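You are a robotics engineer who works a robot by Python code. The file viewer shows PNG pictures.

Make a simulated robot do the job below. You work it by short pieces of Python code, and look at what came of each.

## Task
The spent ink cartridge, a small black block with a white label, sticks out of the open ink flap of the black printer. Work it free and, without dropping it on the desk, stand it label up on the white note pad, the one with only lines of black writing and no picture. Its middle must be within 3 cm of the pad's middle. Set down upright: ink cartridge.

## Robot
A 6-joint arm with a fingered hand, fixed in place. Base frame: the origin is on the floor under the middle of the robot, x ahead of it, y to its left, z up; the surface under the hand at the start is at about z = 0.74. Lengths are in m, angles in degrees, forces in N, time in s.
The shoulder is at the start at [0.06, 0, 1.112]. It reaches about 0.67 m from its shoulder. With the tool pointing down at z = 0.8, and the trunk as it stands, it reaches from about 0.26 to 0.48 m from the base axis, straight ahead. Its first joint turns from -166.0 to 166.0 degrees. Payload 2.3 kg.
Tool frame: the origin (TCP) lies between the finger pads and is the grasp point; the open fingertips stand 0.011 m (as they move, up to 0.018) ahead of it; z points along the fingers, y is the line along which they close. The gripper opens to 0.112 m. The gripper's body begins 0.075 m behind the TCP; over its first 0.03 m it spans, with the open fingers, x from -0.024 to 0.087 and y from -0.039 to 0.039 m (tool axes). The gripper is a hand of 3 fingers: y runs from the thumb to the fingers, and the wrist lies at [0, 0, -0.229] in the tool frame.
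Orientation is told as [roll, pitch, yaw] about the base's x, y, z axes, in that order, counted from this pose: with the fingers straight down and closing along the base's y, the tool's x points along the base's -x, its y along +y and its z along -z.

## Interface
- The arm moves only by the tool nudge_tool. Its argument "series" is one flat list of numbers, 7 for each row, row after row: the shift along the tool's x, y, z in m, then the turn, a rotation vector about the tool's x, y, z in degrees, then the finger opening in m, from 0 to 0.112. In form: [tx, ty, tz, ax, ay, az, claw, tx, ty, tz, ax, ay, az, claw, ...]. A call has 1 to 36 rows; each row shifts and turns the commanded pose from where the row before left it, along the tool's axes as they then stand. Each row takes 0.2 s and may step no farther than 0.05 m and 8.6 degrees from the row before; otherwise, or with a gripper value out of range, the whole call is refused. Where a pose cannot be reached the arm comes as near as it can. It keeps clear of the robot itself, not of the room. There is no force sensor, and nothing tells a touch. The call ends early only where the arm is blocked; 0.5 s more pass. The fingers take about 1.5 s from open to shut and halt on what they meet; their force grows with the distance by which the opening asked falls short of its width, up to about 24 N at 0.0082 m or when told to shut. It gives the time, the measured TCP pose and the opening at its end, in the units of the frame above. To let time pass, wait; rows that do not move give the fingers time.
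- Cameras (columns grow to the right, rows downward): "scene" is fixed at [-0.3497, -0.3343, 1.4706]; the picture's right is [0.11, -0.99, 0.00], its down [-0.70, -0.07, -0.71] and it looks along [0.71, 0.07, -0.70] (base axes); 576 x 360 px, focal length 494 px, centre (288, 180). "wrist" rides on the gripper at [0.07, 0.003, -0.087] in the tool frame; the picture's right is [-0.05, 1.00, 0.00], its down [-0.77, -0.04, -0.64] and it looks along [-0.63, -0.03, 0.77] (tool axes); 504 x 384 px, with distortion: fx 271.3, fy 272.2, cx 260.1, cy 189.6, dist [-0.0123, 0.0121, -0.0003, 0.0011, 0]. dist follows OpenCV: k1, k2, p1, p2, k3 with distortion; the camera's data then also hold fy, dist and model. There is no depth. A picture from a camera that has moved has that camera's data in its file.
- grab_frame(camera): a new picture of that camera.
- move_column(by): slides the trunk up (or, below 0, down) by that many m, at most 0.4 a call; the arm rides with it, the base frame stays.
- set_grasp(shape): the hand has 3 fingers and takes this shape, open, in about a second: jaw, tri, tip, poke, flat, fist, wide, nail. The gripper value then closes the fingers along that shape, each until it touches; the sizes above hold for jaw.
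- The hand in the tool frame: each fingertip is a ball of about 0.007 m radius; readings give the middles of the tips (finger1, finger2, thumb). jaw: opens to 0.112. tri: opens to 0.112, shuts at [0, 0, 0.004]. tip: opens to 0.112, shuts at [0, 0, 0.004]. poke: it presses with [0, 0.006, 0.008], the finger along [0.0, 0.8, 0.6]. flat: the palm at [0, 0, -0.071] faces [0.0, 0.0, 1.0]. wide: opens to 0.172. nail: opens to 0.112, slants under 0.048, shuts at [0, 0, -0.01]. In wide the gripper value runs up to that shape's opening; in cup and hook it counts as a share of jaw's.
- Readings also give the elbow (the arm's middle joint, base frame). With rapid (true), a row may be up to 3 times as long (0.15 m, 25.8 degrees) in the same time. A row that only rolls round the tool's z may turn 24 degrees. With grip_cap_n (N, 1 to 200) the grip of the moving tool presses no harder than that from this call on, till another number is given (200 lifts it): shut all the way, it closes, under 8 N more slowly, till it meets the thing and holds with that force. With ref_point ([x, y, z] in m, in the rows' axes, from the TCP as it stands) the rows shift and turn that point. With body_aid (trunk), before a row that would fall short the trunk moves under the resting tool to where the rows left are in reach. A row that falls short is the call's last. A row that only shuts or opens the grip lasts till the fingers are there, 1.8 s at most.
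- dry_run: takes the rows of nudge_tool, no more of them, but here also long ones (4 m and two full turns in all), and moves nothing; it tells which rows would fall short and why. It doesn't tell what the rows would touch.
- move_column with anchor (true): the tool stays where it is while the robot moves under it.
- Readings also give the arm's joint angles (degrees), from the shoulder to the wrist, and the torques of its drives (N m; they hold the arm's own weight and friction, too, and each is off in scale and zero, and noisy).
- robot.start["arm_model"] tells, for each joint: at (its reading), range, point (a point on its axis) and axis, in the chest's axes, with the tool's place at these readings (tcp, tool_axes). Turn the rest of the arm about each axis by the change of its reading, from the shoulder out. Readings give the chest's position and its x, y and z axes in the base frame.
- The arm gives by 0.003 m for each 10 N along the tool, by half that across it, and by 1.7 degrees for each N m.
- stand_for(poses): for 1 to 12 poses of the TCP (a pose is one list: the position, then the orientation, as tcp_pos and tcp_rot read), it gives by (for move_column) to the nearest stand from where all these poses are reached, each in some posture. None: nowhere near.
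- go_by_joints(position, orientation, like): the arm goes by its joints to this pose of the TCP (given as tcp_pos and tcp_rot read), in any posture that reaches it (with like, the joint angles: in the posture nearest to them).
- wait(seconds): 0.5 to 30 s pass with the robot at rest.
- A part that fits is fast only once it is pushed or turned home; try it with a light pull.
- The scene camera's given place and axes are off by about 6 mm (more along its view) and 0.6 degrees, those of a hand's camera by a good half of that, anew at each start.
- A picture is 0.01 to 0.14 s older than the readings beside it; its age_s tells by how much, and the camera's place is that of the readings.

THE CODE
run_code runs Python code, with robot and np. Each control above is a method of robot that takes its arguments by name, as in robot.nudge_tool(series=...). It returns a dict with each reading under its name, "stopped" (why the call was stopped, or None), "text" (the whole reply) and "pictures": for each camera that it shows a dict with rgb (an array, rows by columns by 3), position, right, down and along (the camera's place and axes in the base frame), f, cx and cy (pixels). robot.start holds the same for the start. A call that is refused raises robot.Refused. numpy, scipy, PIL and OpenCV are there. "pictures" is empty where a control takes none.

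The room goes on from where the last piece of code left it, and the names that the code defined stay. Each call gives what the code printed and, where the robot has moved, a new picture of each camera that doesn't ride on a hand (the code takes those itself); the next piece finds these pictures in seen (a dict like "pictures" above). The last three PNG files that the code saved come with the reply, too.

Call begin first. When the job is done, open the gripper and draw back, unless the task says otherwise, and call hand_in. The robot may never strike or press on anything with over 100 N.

Request:
begin()

```text
The code runs in /workdir/runs/start0.
time_s: 0.0
tcp_pos: [0.2255, -0.2458, 1.074]
tcp_rot: [-0.1, -0.1, 0.0]
finger_gap: 0.1119
shape: jaw
fingertips: [[0.0096, 0.0614, 0.0048], [-0.0097, 0.0621, 0.0054], [0.0005, -0.0634, 0.0038]]
joint angles: [55.8, 14.2, 0.0, 90.6, -26.4, 89.6, -172.2]
joint torques: [-0.57, -4.88, 0.43, -2.19, 0.0, 0.07, 0.01]
elbow: [0.1102, -0.0717, 1.3251]
trunk travel left (down, up): [-0.467, 0.123]
chest position: [-0.0011, 0.0004, 1.1127]
chest axes: [[1.0, 0.0002, 0.0008], [-0.0002, 1.0, -0.0004], [-0.0008, 0.0004, 1.0]]
at 0 s; pictures: scene
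```

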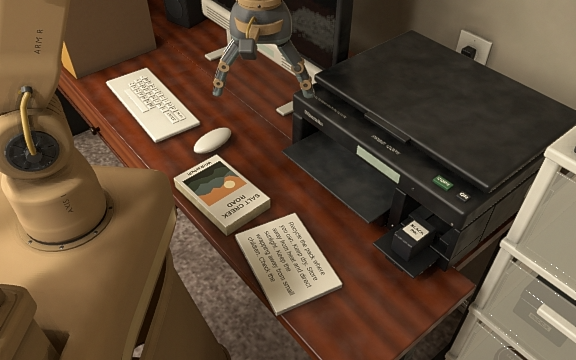

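```python
import numpy as np, cv2
from PIL import Image
print({k:v for k,v in robot.start.items() if k not in('pictures','text')})
s=robot.grab_frame(camera='scene'); w=robot.grab_frame(camera='wrist')
for r in (s,w):
    for k,p in r['pictures'].items():
        print(k,{a:b for a,b in p.items() if a!='rgb'})
S=s['pictures']['scene'];W=w['pictures']['wrist']
Image.fromarray(S['rgb']).resize((1728,1080),Image.BICUBIC).save('s.png')
Image.fromarray(S['rgb'][170:300,350:480]).resize((1040,1040),Image.BICUBIC).save('sc.png')
Image.fromarray(W['rgb']).resize((1008,768),Image.BICUBIC).save('w.png')
```

```text
{'stopped': None, 'time_s': 0.0, 'tcp_pos': [0.2255, -0.2458, 1.074], 'tcp_rot': [-0.1, -0.1, 0.0], 'finger_gap': 0.1119, 'shape': 'jaw', 'fingertips': [[0.0096, 0.0614, 0.0048], [-0.0097, 0.0621, 0.0054], [0.0005, -0.0634, 0.0038]], 'joint angles': [55.8, 14.2, 0.0, 90.6, -26.4, 89.6, -172.2], 'joint torques': [-0.57, -4.88, 0.43, -2.19, 0.0, 0.07, 0.01], 'elbow': [0.1102, -0.0717, 1.3251], 'trunk travel left (down, up)': [-0.467, 0.123], 'chest position': [-0.0011, 0.0004, 1.1127], 'chest axes': [[1.0, 0.0002, 0.0008], [-0.0002, 1.0, -0.0004], [-0.0008, 0.0004, 1.0]], 'arm_model': {'at': [55.83, 14.15, 0.0, 90.6, -26.4, 89.64, -172.23], 'range': [[-164.0, 164.0], [-84.0, 118.0], [0.0, 0.0], [2.0, 147.0], [-164.0, 164.0], [-164.0, 164.0], [-172.0, 172.0]], 'point': [[0.0608, -0.0004, -0.1412], [0.0609, -0.0005, 0.0001], [0.0704, -0.0144, 0.0666], [0.1088, -0.0709, 0.2145], [0.1498, -0.1313, 0.2263], [0.2278, -0.2462, 0.1896], [0.2278, -0.2462, 0.1196]], 'axis': [[-0.0008, 0.0004, -1.0], [0.8274, 0.5616, -0.0004], [0.0, 0.0, 0.0], [0.8274, 0.5616, -0.0004], [0.5429, -0.8001, -0.2553], [0.858, 0.1167, -0.5003], [-0.0002, 0.0004, -1.0]], 'slides': [False, False, False, False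, False, False, False], 'tcp': [0.2278, -0.2461, -0.0391], 'tool_axes': [[-1.0, 0.0007, 0.0002], [0.0007, 1.0, 0.0004], [-0.0002, 0.0004, -1.0]]}}
scene {'position': array([-0.3497, -0.3343,  1.4706]), 'right': array([ 0.1053, -0.9944,  0.    ]), 'down': array([-0.6978, -0.0739, -0.7124]), 'along': array([ 0.7085,  0.075 , -0.7017]), 'f': 494.5, 'cx': 288.0, 'cy': 180.0, 'age_s': 0.1}
wrist {'position': array([ 0.1563, -0.2423,  1.1613]), 'right': array([4.800e-02, 9.989e-01, 6.000e-04]), 'down': array([ 0.7705, -0.0374,  0.6364]), 'along': array([ 0.6357, -0.0301, -0.7713]), 'f': 271.3, 'cx': 260.1, 'cy': 189.6, 'fy': 272.2, 'dist': array([-0.0123,  0.0121, -0.0003,  0.0011,  0.    ]), 'model': 'radial', 'age_s': 0.126}
at 0 s; pictures: s.png, sc.png, w.png
```

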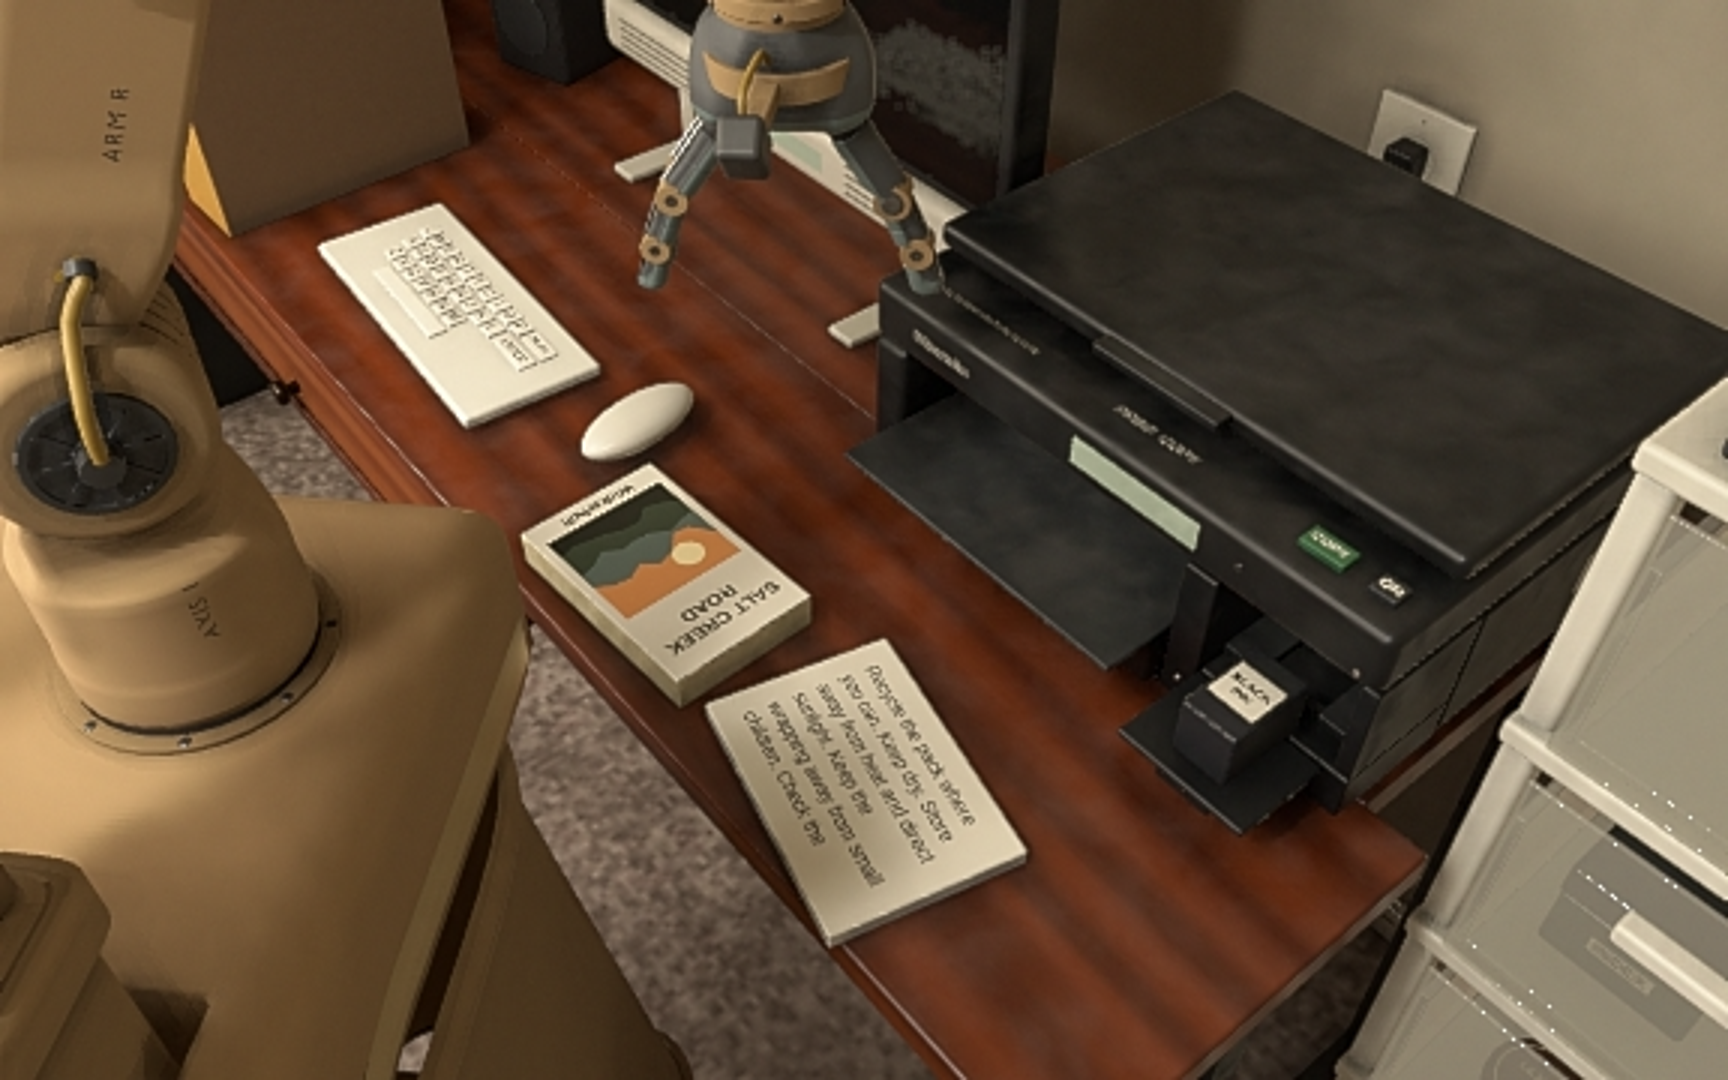

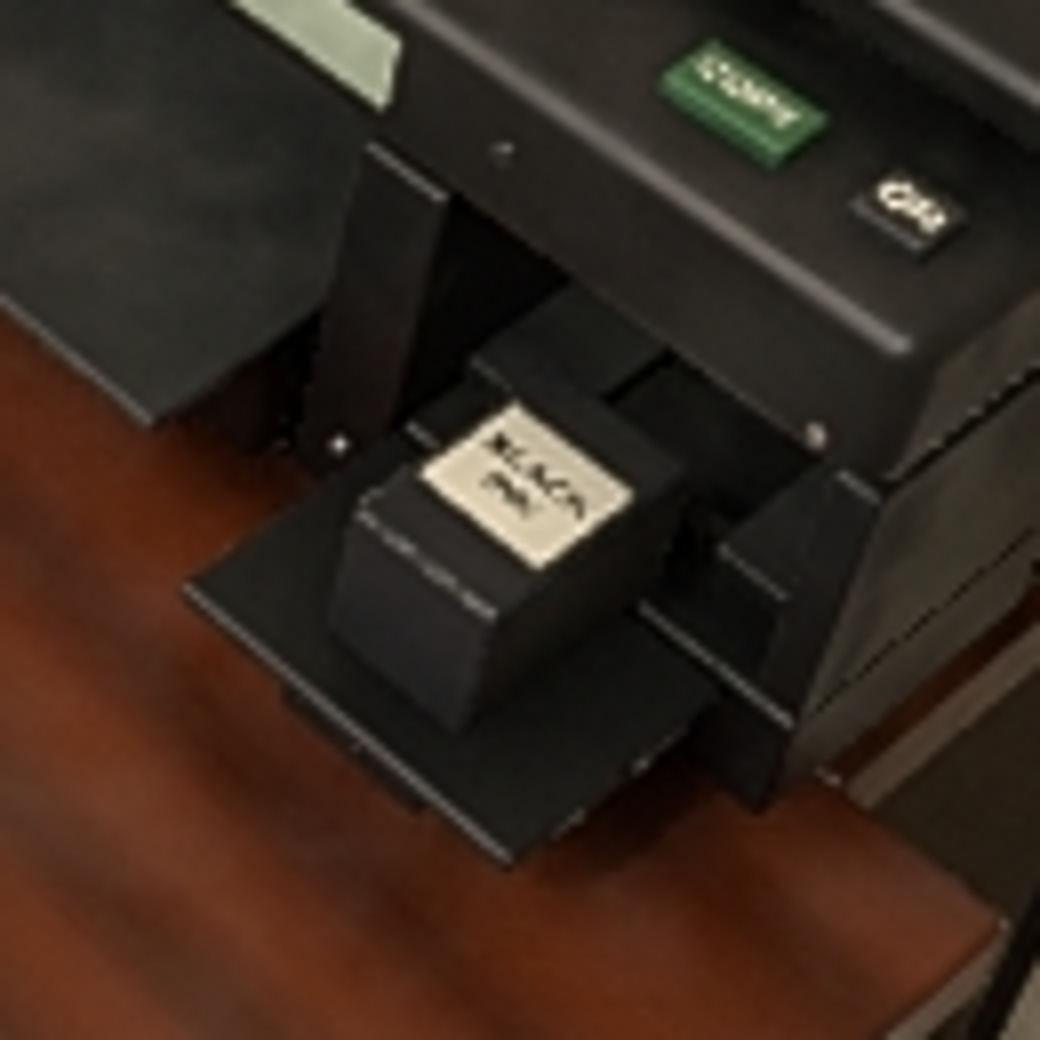

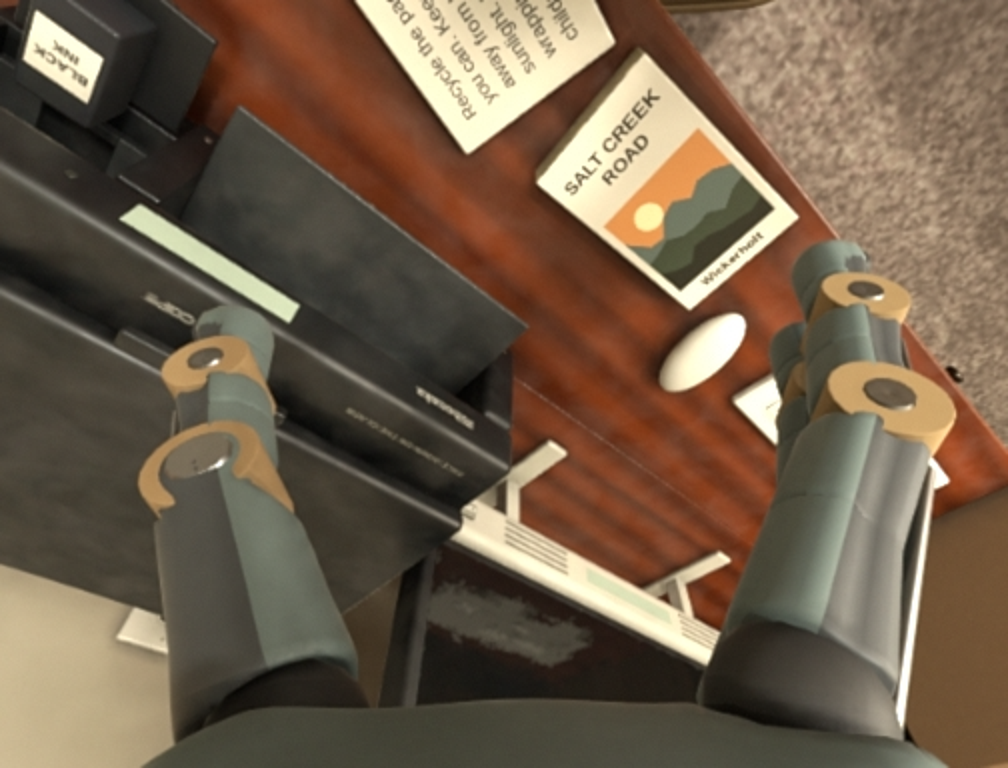

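```python
from scipy.spatial.transform import Rotation as Rot
def ray(P,u,v):
    if 'dist' in P:
        K=np.array([[P['f'],0,P['cx']],[0,P['fy'],P['cy']],[0,0,1]])
        x,y=cv2.undistortPoints(np.array([[[u,v]]],float),K,np.array(P['dist']))[0,0]
    else:
        x,y=(u-P['cx'])/P['f'],(v-P['cy'])/P['f']
    d=np.array(P['along'])+x*np.array(P['right'])+y*np.array(P['down'])
    return np.array(P['position']),d/np.linalg.norm(d)
def onz(P,u,v,z):
    o,d=ray(P,u,v); return o+d*(z-o[2])/d[2]
def tri(obs):
    A=np.zeros((3,3));b=np.zeros(3);rs=[ray(*o) for o in obs]
    for o,d in rs:
        M=np.eye(3)-np.outer(d,d);A+=M;b+=M@o
    p=np.linalg.solve(A,b)
    return p,[round(float(np.linalg.norm(np.cross(p-o,d))),4) for o,d in rs]
def proj(P,X):
    X=np.atleast_2d(X)-np.array(P['position'])
    c=np.stack([X@P['right'],X@P['down'],X@P['along']],1)
    if 'dist' in P:
        K=np.array([[P['f'],0,P['cx']],[0,P['fy'],P['cy']],[0,0,1]])
        return cv2.projectPoints(c,np.zeros(3),np.zeros(3),K,np.array(P['dist']))[0][:,0]
    return c[:,:2]/c[:,2:]*P['f']+[P['cx'],P['cy']]
np.set_printoptions(precision=4,suppress=True)
S0,W0=S,W
sc=lambda x,y:(S0,350+x/8,170+y/8)
s3=lambda x,y:(S0,x/3,y/3)
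w2=lambda x,y:(W0,x/2,y/2)
for n,a,b in [('lab backleft',sc(515,402),w2(88,103)),('lab backright',sc(634,495),w2(21,59)),('lab frontright',sc(540,568),w2(42,8)),('lab frontleft',sc(420,474),w2(104,58)),
  ('flap FL',sc(185,590),w2(216,42)),('tray FR',s3(1107,668),w2(241,107)),('tray FL',s3(849,455),w2(528,326)),
  ('pad c1',s3(886,639),w2(468,153)),('pad c2',s3(706,705),w2(615,41)),('book',s3(652,464),w2(689,308)),('book2',s3(809,597),w2(537,181)),
  ('disp',s3(1199,525),w2(120,218)),('disp2',s3(1072,436),w2(290,322))]:
    print(n,*tri([a,b]))
for x,y in [(886,639),(706,705),(829,940),(1026,852)]: print(onz(*s3(x,y),0.75))
print('desk corner',onz(*s3(1425,857),0.74))
```

```text
lab backleft [ 0.2194 -0.4885  0.8313] [0.002, 0.002]
lab backright [ 0.1972 -0.5117  0.8307] [0.0015, 0.0015]
lab frontright [ 0.1768 -0.4903  0.8279] [0.0028, 0.0028]
lab frontleft [ 0.1984 -0.4677  0.8306] [0.0015, 0.0015]
flap FL [ 0.198  -0.425   0.7876] [0.0003, 0.0003]
tray FR [ 0.23   -0.4157  0.8049] [0.001, 0.001]
tray FL [ 0.3853 -0.2469  0.8209] [0.0004, 0.0004]
pad c1 [ 0.274  -0.2834  0.7669] [0.0012, 0.0012]
pad c2 [ 0.2121 -0.1814  0.7627] [0.0036, 0.0036]
book [ 0.3984 -0.1121  0.7866] [0.0047, 0.0047]
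book2 [ 0.2898 -0.2342  0.7836] [0.0028, 0.0028]
disp [ 0.2613 -0.4561  0.8941] [0.0024, 0.0024]
disp2 [ 0.3248 -0.385   0.8994] [0.0018, 0.0018]
[ 0.2884 -0.2811  0.75  ]
[ 0.2221 -0.175   0.75  ]
[ 0.0678 -0.271   0.75  ]
[ 0.1354 -0.3759  0.75  ]
desk corner [ 0.163  -0.6054  0.74  ]
at 0 s; pictures: none, as the robot has not moved
```

```python
R0=np.diag([-1.,1,-1])
def Rof(rpy): return Rot.from_euler('xyz',rpy,degrees=True).as_matrix()@R0
def rpyof(R): return Rot.from_matrix(R@R0.T).as_euler('xyz',degrees=True)
def Ryt(yaw,tilt=0,roll=0):
    # yaw about z; tilt>0: fingers lean toward tool -x
    return Rot.from_euler('z',yaw,degrees=True).as_matrix()@Rot.from_euler('y',-tilt,degrees=True).as_matrix()@Rot.from_euler('x',roll,degrees=True).as_matrix()@R0
last=robot.start
cmd={'p':np.array(last['tcp_pos']),'R':Rof(last['tcp_rot']),'g':0.112}
def rows_to(p0,Ra,p1,Rb,g,step=0.02,astep=5,n=None):
    rv=Rot.from_matrix(Ra.T@Rb).as_rotvec()
    if n is None: n=int(max(1,np.ceil(np.linalg.norm(p1-p0)/step),np.ceil(np.degrees(np.linalg.norm(rv))/astep)))
    rows=[];R=Ra.copy();dR=Rot.from_rotvec(rv/n).as_matrix()
    for i in range(n):
        rows+=list(R.T@((p1-p0)/n))+list(np.degrees(rv/n))+[g];R=R@dR
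    return [float(x) for x in rows]
def show(r):
    print('t',r['time_s'],'pos',r['tcp_pos'],'rot',r['tcp_rot'],'gap',r['finger_gap'],'stopped',r['stopped'],'\n  J',r['joint angles'],'T',r['joint torques'],'chest z',r['chest position'][2])
def go(p=None,R=None,g=None,step=0.02,astep=5,n=None,**kw):
    global last
    p=cmd['p'] if p is None else np.array(p,float); R=cmd['R'] if R is None else R; g=cmd['g'] if g is None else g
    r=robot.nudge_tool(series=rows_to(cmd['p'],cmd['R'],p,R,g,step,astep,n),**kw)
    cmd.update(p=p,R=R,g=g);last=r;show(r)
    e=np.array(r['tcp_pos'])-p; ea=np.degrees(Rot.from_matrix(Rof(r['tcp_rot'])@R.T).as_rotvec())
    print('  err mm',(e*1000).round(1),'deg',ea.round(2))
    if r['stopped']: print(r['text'])
    return r
def dry(p,R,g=None):
    r=robot.dry_run(series=rows_to(cmd['p'],cmd['R'],np.array(p,float),R,cmd['g'] if g is None else g,0.03,7)); print(r['text'])
def wshot(name='w.png',k=2.5,gam=0.6):
    P=robot.grab_frame(camera='wrist')['pictures']['wrist']
    im=(255*(P['rgb']/255.)**gam).astype(np.uint8)
    Image.fromarray(im).resize((int(504*k),int(384*k)),Image.BICUBIC).save(name); return P
dry([0.16,-0.42,1.0],Ryt(-44))
```

```text
would fall short: row 7 (row 7: the arm is stretched; short by 0.004 m and 1.0 degrees; the last pose is in reach with the trunk moved by 0.05 m; with body_aid the robot looks for a place from which the rows are in reach)
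fingertips at the last pose, as now bent (base frame): [[0.197, -0.368, 0.994], [0.211, -0.382, 0.994], [0.117, -0.465, 0.995]]
at 0 s; pictures: scene
```

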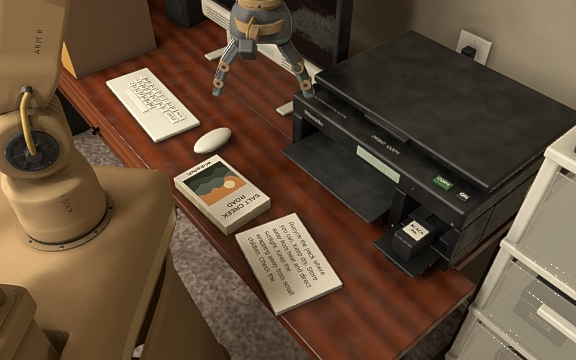

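```python
print(Ryt(-44,30))
dry([0.15,-0.40,0.97],Ryt(-44,0))
for tilt in (0,15,30,45):
    ps=[[0.19,-0.482,0.81]+list(rpyof(Ryt(-44,tilt))),[0.14,-0.43,0.83]+list(rpyof(Ryt(-44,tilt))),[0.17,-0.28,0.775]+list(rpyof(Ryt(-44,tilt)))]
    for p in ps:
        r=robot.stand_for(poses=[[float(x) for x in p]]); print(tilt,np.round(p,3),r['text'])
```

```text
[[-0.623   0.6947  0.3597]
 [ 0.6016  0.7193 -0.3473]
 [-0.5     0.     -0.866 ]]
every row is in reach
fingertips at the last pose, as now bent (base frame): [[0.187, -0.348, 0.964], [0.201, -0.362, 0.964], [0.107, -0.445, 0.965]]
0 [  0.19   -0.482   0.81    0.      0.    -44.   ] by: None
0 [  0.14  -0.43   0.83   0.     0.   -44.  ] by: None
0 [  0.17   -0.28    0.775   0.      0.    -44.   ] by: 0.0
15 [  0.19   -0.482   0.81    0.    -15.    -44.   ] by: None
15 [  0.14  -0.43   0.83   0.   -15.   -44.  ] by: 0.0
15 [  0.17   -0.28    0.775   0.    -15.    -44.   ] by: 0.0
30 [  0.19   -0.482   0.81    0.    -30.    -44.   ] by: -0.1
30 [  0.14  -0.43   0.83   0.   -30.   -44.  ] by: -0.1
30 [  0.17   -0.28    0.775   0.    -30.    -44.   ] by: 0.0
45 [  0.19   -0.482   0.81   -0.    -45.    -44.   ] by: -0.1
45 [  0.14  -0.43   0.83  -0.   -45.   -44.  ] by: 0.0
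45 [  0.17   -0.28    0.775  -0.    -45.    -44.   ] by: 0.0
at 0 s; pictures: scene
```

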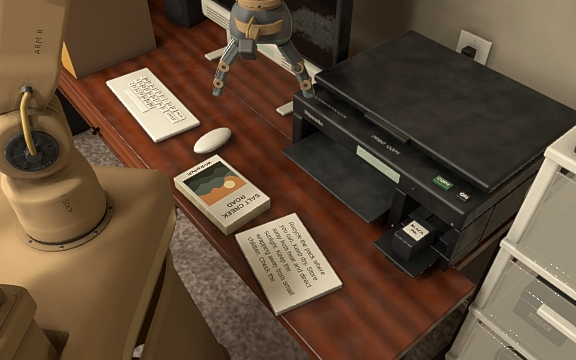

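```python
go([0.15,-0.40,0.97],Ryt(-44,0))
W1=wshot()
```

```text
t 3.3 pos [0.151, -0.3995, 0.9698] rot [0.0, -0.2, -44.2] gap 0.1119 stopped None 
  J [77.1, 52.0, 0.0, 54.7, -25.3, 87.0, -148.4] T [-0.87, -7.53, 0.47, -2.19, -0.03, 0.09, 0.02] chest z 1.1118
  err mm [ 1.   0.5 -0.2] deg [-0.14 -0.14 -0.2 ]
at 3 s; pictures: scene, w.png
```

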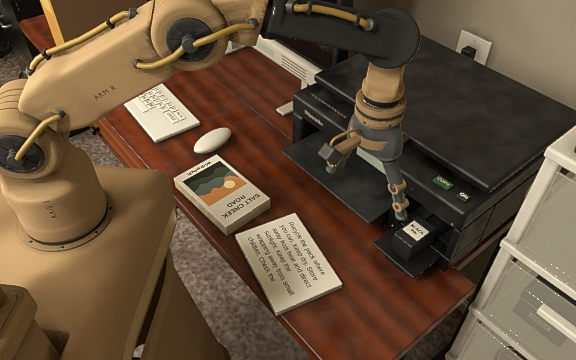

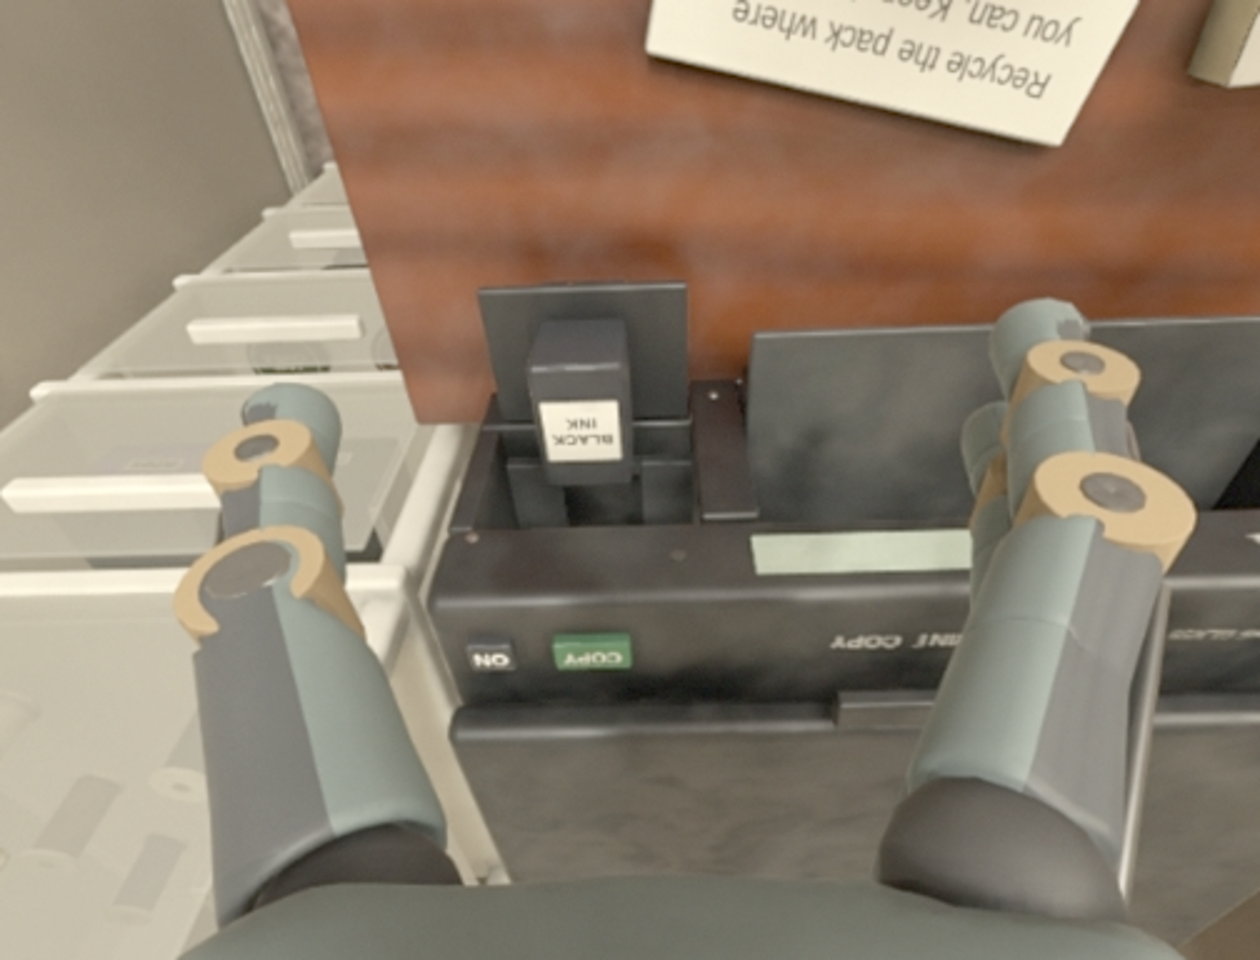

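```python
def crop(P,x0,y0,x1,y1,k,name,gam=0.55,pts=None):
    im=(255*(P['rgb'][y0:y1,x0:x1]/255.)**gam).astype(np.uint8)
    im=cv2.resize(im,None,fx=k,fy=k,interpolation=cv2.INTER_CUBIC)
    if pts is not None:
        for u,v in proj(P,pts):
            cv2.circle(im,(int(round((u-x0+.5)*k)),int(round((v-y0+.5)*k))),3,(255,0,0),-1)
    Image.fromarray(im).save(name)
    return lambda X,Y:(P,x0+X/k-0.5,y0+Y/k-0.5)
c1=crop(W1,170,100,310,230,8,'c1.png')
c0=crop(W0,0,0,130,110,8,'c0.png')
```

```text
at 3 s; pictures: c1.png, c0.png
```

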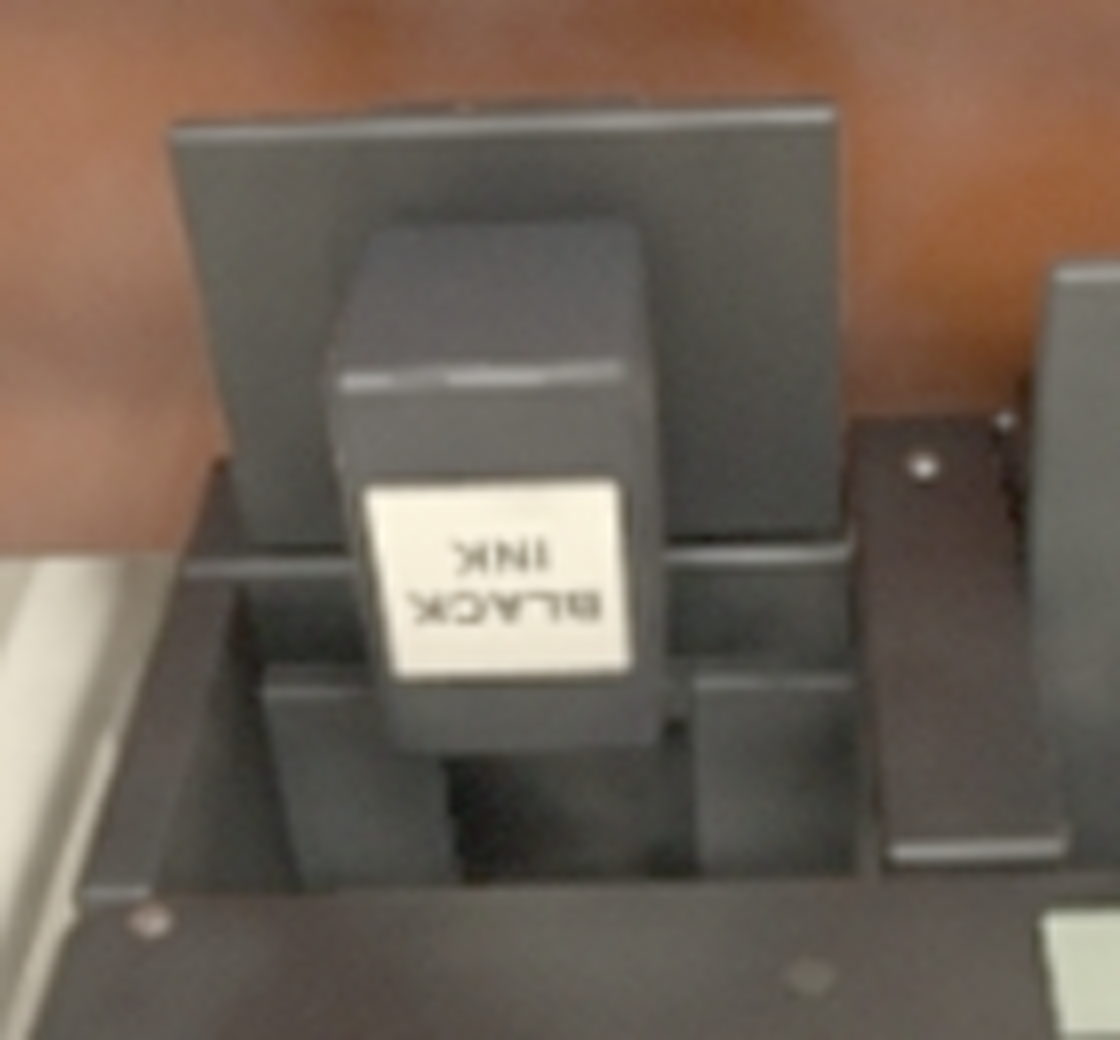

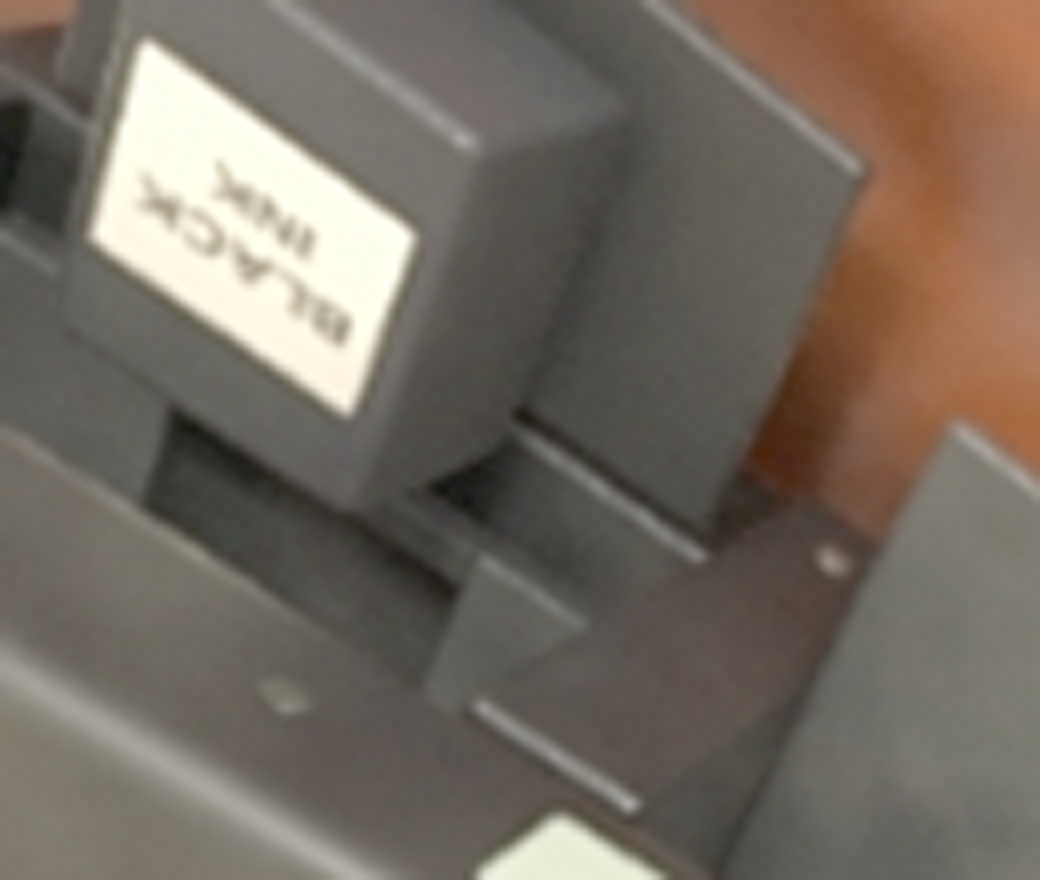

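```python
L={}
for n,obs in [('lab BL',[c0(349,418),c1(631,668),sc(515,402)]),('lab BR',[c0(87,236),c1(394,677),sc(634,495)]),('lab FR',[c0(146,37),c1(363,488),sc(540,568)]),('lab FL',[c0(417,236),c1(617,482),sc(420,474)]),
 ('top FL',[c0(482,150),c1(645,368),sc(358,508)]),('bot FL',[c0(628,104),c1(638,222),sc(328,632)]),('top BL',[c0(355,515),c1(660,745)]),('top BR',[c0(62,325),c1(398,752),sc(688,465)]),
 ('top FR',[c1(328,380),sc(498,614)]),('bot FR',[c1(375,232),sc(462,735)]),
 ('flap FL',[c0(866,172),c1(836,112),sc(185,590)]),('flap FR',[c1(172,132),sc(510,862)]),('sill L',[c0(708,558),c1(852,550)]),('sill R',[c1(187,570),sc(795,725)]),('guideL',[c0(482,553),c1(697,683)]),('screw',[c0(832,561),c1(923,465),sc(339,443)]),('pillar top',[c0(474,705),c1(890,853),sc(445,197)]),('led',[c0(283,695),c1(810,975),sc(502,152)]),('dispc',[c0(563,812),c1(1042,912)])]:
    p,e=tri(obs); p2,e2=tri(obs[:2]); L[n]=p2; print(n,p,e,'|',p2,e2)
```

```text
lab BL [ 0.219  -0.4884  0.8313] [0.0009, 0.0013, 0.0023] | [ 0.2185 -0.4877  0.8305] [0.0002, 0.0002]
lab BR [ 0.1967 -0.5113  0.8305] [0.0012, 0.0009, 0.0021] | [ 0.196  -0.5102  0.8305] [0.0002, 0.0002]
lab FR [ 0.1758 -0.4904  0.8297] [0.0011, 0.001, 0.0022] | [ 0.1755 -0.4904  0.8281] [0.0001, 0.0001]
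lab FL [ 0.1981 -0.4675  0.8306] [0.0009, 0.0009, 0.0018] | [ 0.1976 -0.4668  0.8302] [0.0, 0.0]
top FL [ 0.1896 -0.4543  0.8289] [0.0009, 0.0014, 0.0017] | [ 0.1882 -0.4508  0.8336] [0.0001, 0.0001]
bot FL [ 0.1883 -0.4549  0.7897] [0.0004, 0.0006, 0.0004] | [ 0.1877 -0.4533  0.7927] [0.0001, 0.0001]
top BL [ 0.2315 -0.4963  0.828 ] [0.0001, 0.0001] | [ 0.2315 -0.4963  0.828 ] [0.0001, 0.0001]
top BR [ 0.2069 -0.5235  0.8284] [0.0014, 0.0016, 0.0029] | [ 0.2067 -0.5241  0.8258] [0.0, 0.0]
top FR [ 0.1634 -0.4814  0.83  ] [0.0016, 0.0016] | [ 0.1634 -0.4814  0.83  ] [0.0016, 0.0016]
bot FR [ 0.1644 -0.4816  0.7883] [0.001, 0.001] | [ 0.1644 -0.4816  0.7883] [0.001, 0.001]
flap FL [ 0.1979 -0.4253  0.7878] [0.0004, 0.0004, 0.0001] | [ 0.1982 -0.4259  0.7862] [0.0003, 0.0003]
flap FR [ 0.1363 -0.4903  0.7843] [0.0008, 0.0008] | [ 0.1363 -0.4903  0.7843] [0.0008, 0.0008]
sill L [ 0.2502 -0.4744  0.7856] [0.0003, 0.0003] | [ 0.2502 -0.4744  0.7856] [0.0003, 0.0003]
sill R [ 0.1809 -0.5542  0.7787] [0.0017, 0.0017] | [ 0.1809 -0.5542  0.7787] [0.0017, 0.0017]
guideL [ 0.2453 -0.504   0.7955] [0.0001, 0.0001] | [ 0.2453 -0.504   0.7955] [0.0001, 0.0001]
screw [ 0.2549 -0.462   0.773 ] [0.0009, 0.001, 0.0016] | [ 0.2557 -0.463   0.7694] [0.0001, 0.0001]
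pillar top [ 0.2495 -0.471   0.8593] [0.0012, 0.0019, 0.0029] | [ 0.25   -0.4722  0.8557] [0.0002, 0.0002]
led [ 0.2408 -0.478   0.8818] [0.0015, 0.0022, 0.0037] | [ 0.2404 -0.4782  0.8792] [0.0002, 0.0002]
dispc [ 0.2608 -0.4578  0.8691] [0.0002, 0.0002] | [ 0.2608 -0.4578  0.8691] [0.0002, 0.0002]
at 3 s; pictures: none, as the robot has not moved
```

```python
YAW=-44.0
nout=np.array([-np.cos(np.radians(44)),np.sin(np.radians(44)),0]); lat=np.array([nout[1],-nout[0],0]); up=np.array([0,0,1.])
C=np.array([0.197,-0.489,0.809])
def dryseq(seq):
    p,R=cmd['p'],cmd['R'];rows=[]
    for q,Q in seq:
        rows+=rows_to(p,R,np.array(q),Q,cmd['g'],0.04,8);p,R=np.array(q),Q
    print(len(rows)//7,robot.dry_run(series=rows)['text'].split('\n')[0])
for tilt in (25,30,35,40,45,50):
    R=Ryt(YAW,tilt); G=C+0.006*nout
    print(tilt,end=' '); dryseq([(G-0.08*R[:,2],R),(G,R),(G+0.05*nout,R),(G+0.05*nout+0.04*up,R)])
```

```text
25 11 every row is in reach
30 10 would fall short: row 4, 8 (row 4: joint 6 at its end (1 is at the shoulder); short by 0.004 m and 2.0 degrees; another posture of the arm reaches the last pose; with body_aid the robot looks for a place from which the rows are in reach)
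35 11 would fall short: row 5, 8, 9 (row 5: joint 6 at its end (1 is at the shoulder); short by 0.022 m and 7.0 degrees; another posture of the arm reaches the last pose; with body_aid the robot looks for a place from which the rows are in reach)
40 12 would fall short: row 5, 6, 9, 10 (row 5: joint 6 at its end (1 is at the shoulder); short by 0.018 m and 6.0 degrees; another posture of the arm reaches the last pose; with body_aid the robot looks for a place from which the rows are in reach)
45 13 would fall short: row 4, 5, 6, 10, 11 (row 4: joint 6 at its end (1 is at the shoulder); short by 0.008 m and 4.0 degrees; another posture of the arm reaches the last pose; with body_aid the robot looks for a place from which the rows are in reach)
50 13 would fall short: row 4, 5, 6, 7, 10, 11 (row 4: joint 6 at its end (1 is at the shoulder); short by 0.005 m and 2.0 degrees; another posture of the arm reaches the last pose; with body_aid the robot looks for a place from which the rows are in reach)
at 3 s; pictures: scene
```

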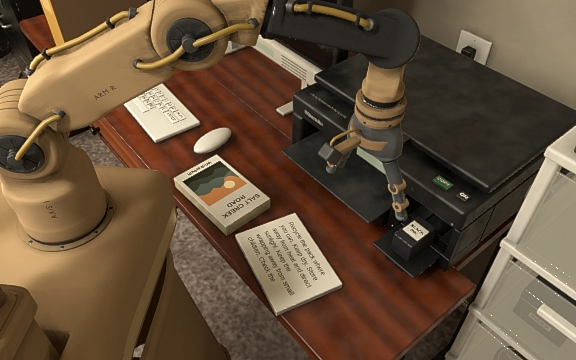

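```python
from scipy.optimize import least_squares
AM=robot.start['arm_model']
def fk(q,cz=1.1127,pts=False):
    T=np.eye(4);P=[]
    for i in range(7):
        a=np.array(AM['axis'][i]);p=np.array(AM['point'][i])
        P.append(T[:3,:3]@p+T[:3,3]+[-0.0011,0.0004,cz])
        if np.linalg.norm(a)<.5: continue
        Rr=Rot.from_rotvec(a/np.linalg.norm(a)*np.radians(q[i]-AM['at'][i])).as_matrix()
        M=np.eye(4);M[:3,:3]=Rr;M[:3,3]=p-Rr@p;T=T@M
    p=T[:3,:3]@np.array(AM['tcp'])+T[:3,3]+[-0.0011,0.0004,cz];R=T[:3,:3]@np.array(AM['tool_axes']).T
    return (p,R,np.array(P)) if pts else (p,R)
print(fk(last['joint angles'])[0],rpyof(fk(last['joint angles'])[1]))
def ik(p,R,q0,cz=1.1127):
    idx=[0,1,3,4,5,6]
    def f(x):
        q=np.zeros(7);q[idx]=x;a,B=fk(q,cz)
        return np.r_[(a-p)*100,Rot.from_matrix(B@R.T).as_rotvec()*20]
    s=least_squares(f,np.array(q0)[idx]);q=np.zeros(7);q[idx]=s.x
    return q,np.linalg.norm(s.fun)
for cz in (1.1127,1.06,1.01):
  print('cz',cz)
  for tilt in (20,25,30,35,45):
    R=Ryt(YAW,tilt); G=C+0.006*nout
    for nm,p in (('pre',G-0.08*R[:,2]),('G',G),('out',G+0.05*nout),('up',G+0.05*nout+0.04*up),('pad',np.array([0.17,-0.28,0.78]))):
        q,e=ik(p,R,last['joint angles'],cz);print(tilt,nm,q.round(0),round(e,3))
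```

```text
[ 0.1516 -0.3998  0.9691] [ -0.0105  -0.1042 -44.1209]
cz 1.1127
20 pre [  82.   65.    0.   57.    4.   51. -153.] 0.0
20 G [  80.   94.    0.   16.   -3.   64. -150.] 0.145
20 out [  84.   73.    0.   62.   15.   37. -159.] 0.0
20 up [  84.   65.    0.   67.   12.   41. -158.] 0.0
20 pad [ 77.  58.   0. 124. -23. -25. -87.] 0.0
25 pre [  84.   60.    0.   69.   19.   40. -162.] 0.0
25 G [  81.   83.    0.   41.   13.   44. -156.] 0.0
25 out [  86.   71.    0.   70.   32.   30. -174.] 0.0
25 up [  86.   63.    0.   74.   27.   33. -170.] 0.0
25 pad [ 79.  60.   0. 127. -19. -36. -89.] 0.0
30 pre [  87.   58.    0.   78.   37.   33. -179.] 0.0
30 G [  83.   80.    0.   52.   30.   35. -169.] 0.0
30 out [  88.   70.    0.   75.   53.   27. -194.] 0.0
30 up [  88.   62.    0.   80.   46.   30. -188.] 0.0
30 pad [  82.   63.    0.  129.  139.   47. -294.] 0.0
35 pre [  89.   57.    0.   85.   58.   31. -201.] 0.0
35 G [  84.   78.    0.   59. -115.  -30.    8.] 0.0
35 out [  90.   70.    0.   79.   73.   29. -216.] 0.0
35 up [  90.   62.    0.   84.   65.   29. -209.] 0.0
35 pad [  85.   66.    0.  131.  135.   57. -300.] 0.0
45 pre [  94.   60.    0.   94.   89.   39. -241.] 0.0
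45 G [  87.   78.    0.   68.   85.   34. -227.] 0.0
45 out [  93.   73.    0.   84.   95.   39. -247.] 0.0
45 up [  93.   64.    0.   90.   91.   38. -242.] 0.0
45 pad [  92.   74.    0.  130.  123.   75. -311.] 0.0
cz 1.06
20 pre [  82.   58.    0.   56.   -0.   60. -153.] 0.0
20 G [  80.   79.    0.   33.   -2.   61. -150.] 0.0
20 out [  84.   63.    0.   67.   11.   42. -157.] 0.0
20 up [  84.   57.    0.   68.    7.   48. -156.] 0.0
20 pad [ 77.  44.   0. 130. -39. -18. -74.] 0.0
25 pre [  84.   53.    0.   69.   12.   48. -159.] 0.0
25 G [  81.   72.    0.   50.   11.   47. -155.] 0.0
25 out [  86.   61.    0.   75.   26.   35. -169.] 0.0
25 up [  86.   54.    0.   76.   20.   40. -165.] 0.0
25 pad [  79.   46.    0.  134.  137.   29. -276.] 0.0
30 pre [  87.   50.    0.   79.   27.   40. -171.] 0.0
30 G [  83.   69.    0.   59.   26.   38. -166.] 0.0
30 out [  88.   60.    0.   81.   44.   31. -186.] 0.0
30 up [  88.   53.    0.   82.   35.   35. -179.] 0.0
30 pad [  82.   48.    0.  137.  136.   39. -285.] 0.0
35 pre [  89.   48.    0.   87.   45.   35. -188.] 0.0
35 G [  84.   67.    0.   67.   44.   33. -182.] 0.0
35 out [  90.   59.    0.   85.   63.   30. -206.] 0.0
35 up [  90.   52.    0.   87.   53.   32. -196.] 0.0
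35 pad [  85.   51.    0.  139.  133.   50. -293.] 0.0
45 pre [  94.   49.    0.   97.   79.   38. -229.] 0.0
45 G [  87.   67.    0.   76.   80.   34. -221.] 0.0
45 out [  93.   61.    0.   92.   89.   38. -240.] 0.0
45 up [  93.   53.    0.   95.   82.   38. -231.] 0.0
45 pad [  92.   59.    0.  141.  123.   71. -307.] 0.0
cz 1.01
20 pre [  82.   54.    0.   50.   -6.   72. -153.] 0.0
20 G [  80.   71.    0.   35.   -5.   68. -150.] 0.0
20 out [  84.   55.    0.   68.    6.   49. -156.] 0.0
20 up [  84.   51.    0.   66.    2.   57. -155.] 0.0
20 pad [ 77.  31.   0. 133. -81. -12. -34.] 0.0
25 pre [  84.   48.    0.   65.    5.   58. -157.] 0.0
25 G [  81.   64.    0.   52.    7.   53. -154.] 0.0
25 out [  86.   53.    0.   76.   18.   42. -164.] 0.0
25 up [  86.   47.    0.   75.   12.   49. -161.] 0.0
25 pad [  79.   32.    0.  137.  119.   20. -252.] 0.0
30 pre [  87.   44.    0.   76.   18.   48. -165.] 0.0
30 G [  83.   61.    0.   62.   20.   43. -162.] 0.0
30 out [  88.   51.    0.   82.   33.   36. -177.] 0.0
30 up [  88.   45.    0.   81.   25.   42. -171.] 0.0
30 pad [  82.   33.    0.  141.  127.   30. -269.] 0.0
35 pre [  89.   41.    0.   85.   33.   42. -178.] 0.0
35 G [  84.   59.    0.   70.   35.   37. -175.] 0.0
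35 out [  90.   50.    0.   88.   50.   33. -194.] 0.0
35 up [  90.   44.    0.   87.   40.   38. -184.] 0.0
35 pad [  85.   36.    0.  144.  128.   40. -280.] 0.0
45 pre [  94.   40.    0.   98.   66.   39. -214.] 0.0
45 G [  87.   58.    0.   80.   71.   34. -210.] 0.0
45 out [  93.   51.    0.   95.   80.   38. -229.] 0.0
45 up [  93.   44.    0.   96.   70.   38. -217.] 0.0
45 pad [  92.   44.    0.  148.  122.   62. -297.] 0.0
at 3 s; pictures: none, as the robot has not moved
```

```python
r=robot.move_column(by=-0.05); show(r); last=r
cmd['p']=cmd['p']+np.array([0,0,-0.05])
R=Ryt(-80,20); p=C+np.array([-0.03,0.095,0.095])
print(ik(p,R,last['joint angles'],1.062))
dryseq([(p,R)])
R2=Ryt(-20,12); p2=C+np.array([-0.085,0.03,0.09])
print(ik(p2,R2,last['joint angles'],1.062))
dryseq([(p2,R2)])
```

```text
t 4.4 pos [0.1528, -0.4011, 0.9208] rot [0.0, -0.2, -44.2] gap 0.1119 stopped None 
  J [77.0, 52.3, 0.0, 54.3, -25.3, 87.1, -148.4] T [-0.76, -7.02, 0.52, -1.87, 0.09, 0.03, 0.06] chest z 1.0642
(array([ 73.5553,  33.6726,   0.    ,  97.6004, -13.0412,  33.4818,
       -88.5588]), np.float64(3.4866513236899e-14))
6 every row is in reach
(array([  89.0381,   74.7044,    0.    ,   15.5607,  -20.7043,  102.6319,
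       -191.51  ]), np.float64(0.18527677234467202))
4 would fall short: row 3, 4 (row 3: joint 6 at its end (1 is at the shoulder); short by 0.01 m and 3.0 degrees; the last pose is in reach with the trunk moved by 0.05 m; with body_aid the robot looks for a place from which the rows are in reach)
at 4 s; pictures: scene
```

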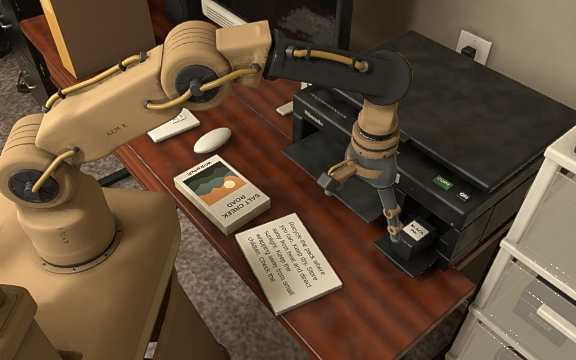

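```python
cmd['p']=np.array(last['tcp_pos'])
go(p,R)
W2=wshot()
u,v=proj(W2,C)[0];print(u,v)
c2=crop(W2,int(u)-70,int(v)-65,int(u)+70,int(v)+65,8,'c2.png')
```

```text
t 6.7 pos [0.1662, -0.3921, 0.9024] rot [0.3, -20.0, -80.4] gap 0.1119 stopped None 
  J [73.6, 33.9, 0.0, 98.4, -12.6, 32.3, -88.1] T [-1.23, -6.31, 0.51, -2.18, -0.02, -0.04, 0.02] chest z 1.0643
  err mm [-0.8  1.9 -1.6] deg [ 0.05 -0.28 -0.3 ]
278.90562258530963 154.35881505360672
at 7 s; pictures: scene, w.png, c2.png
```

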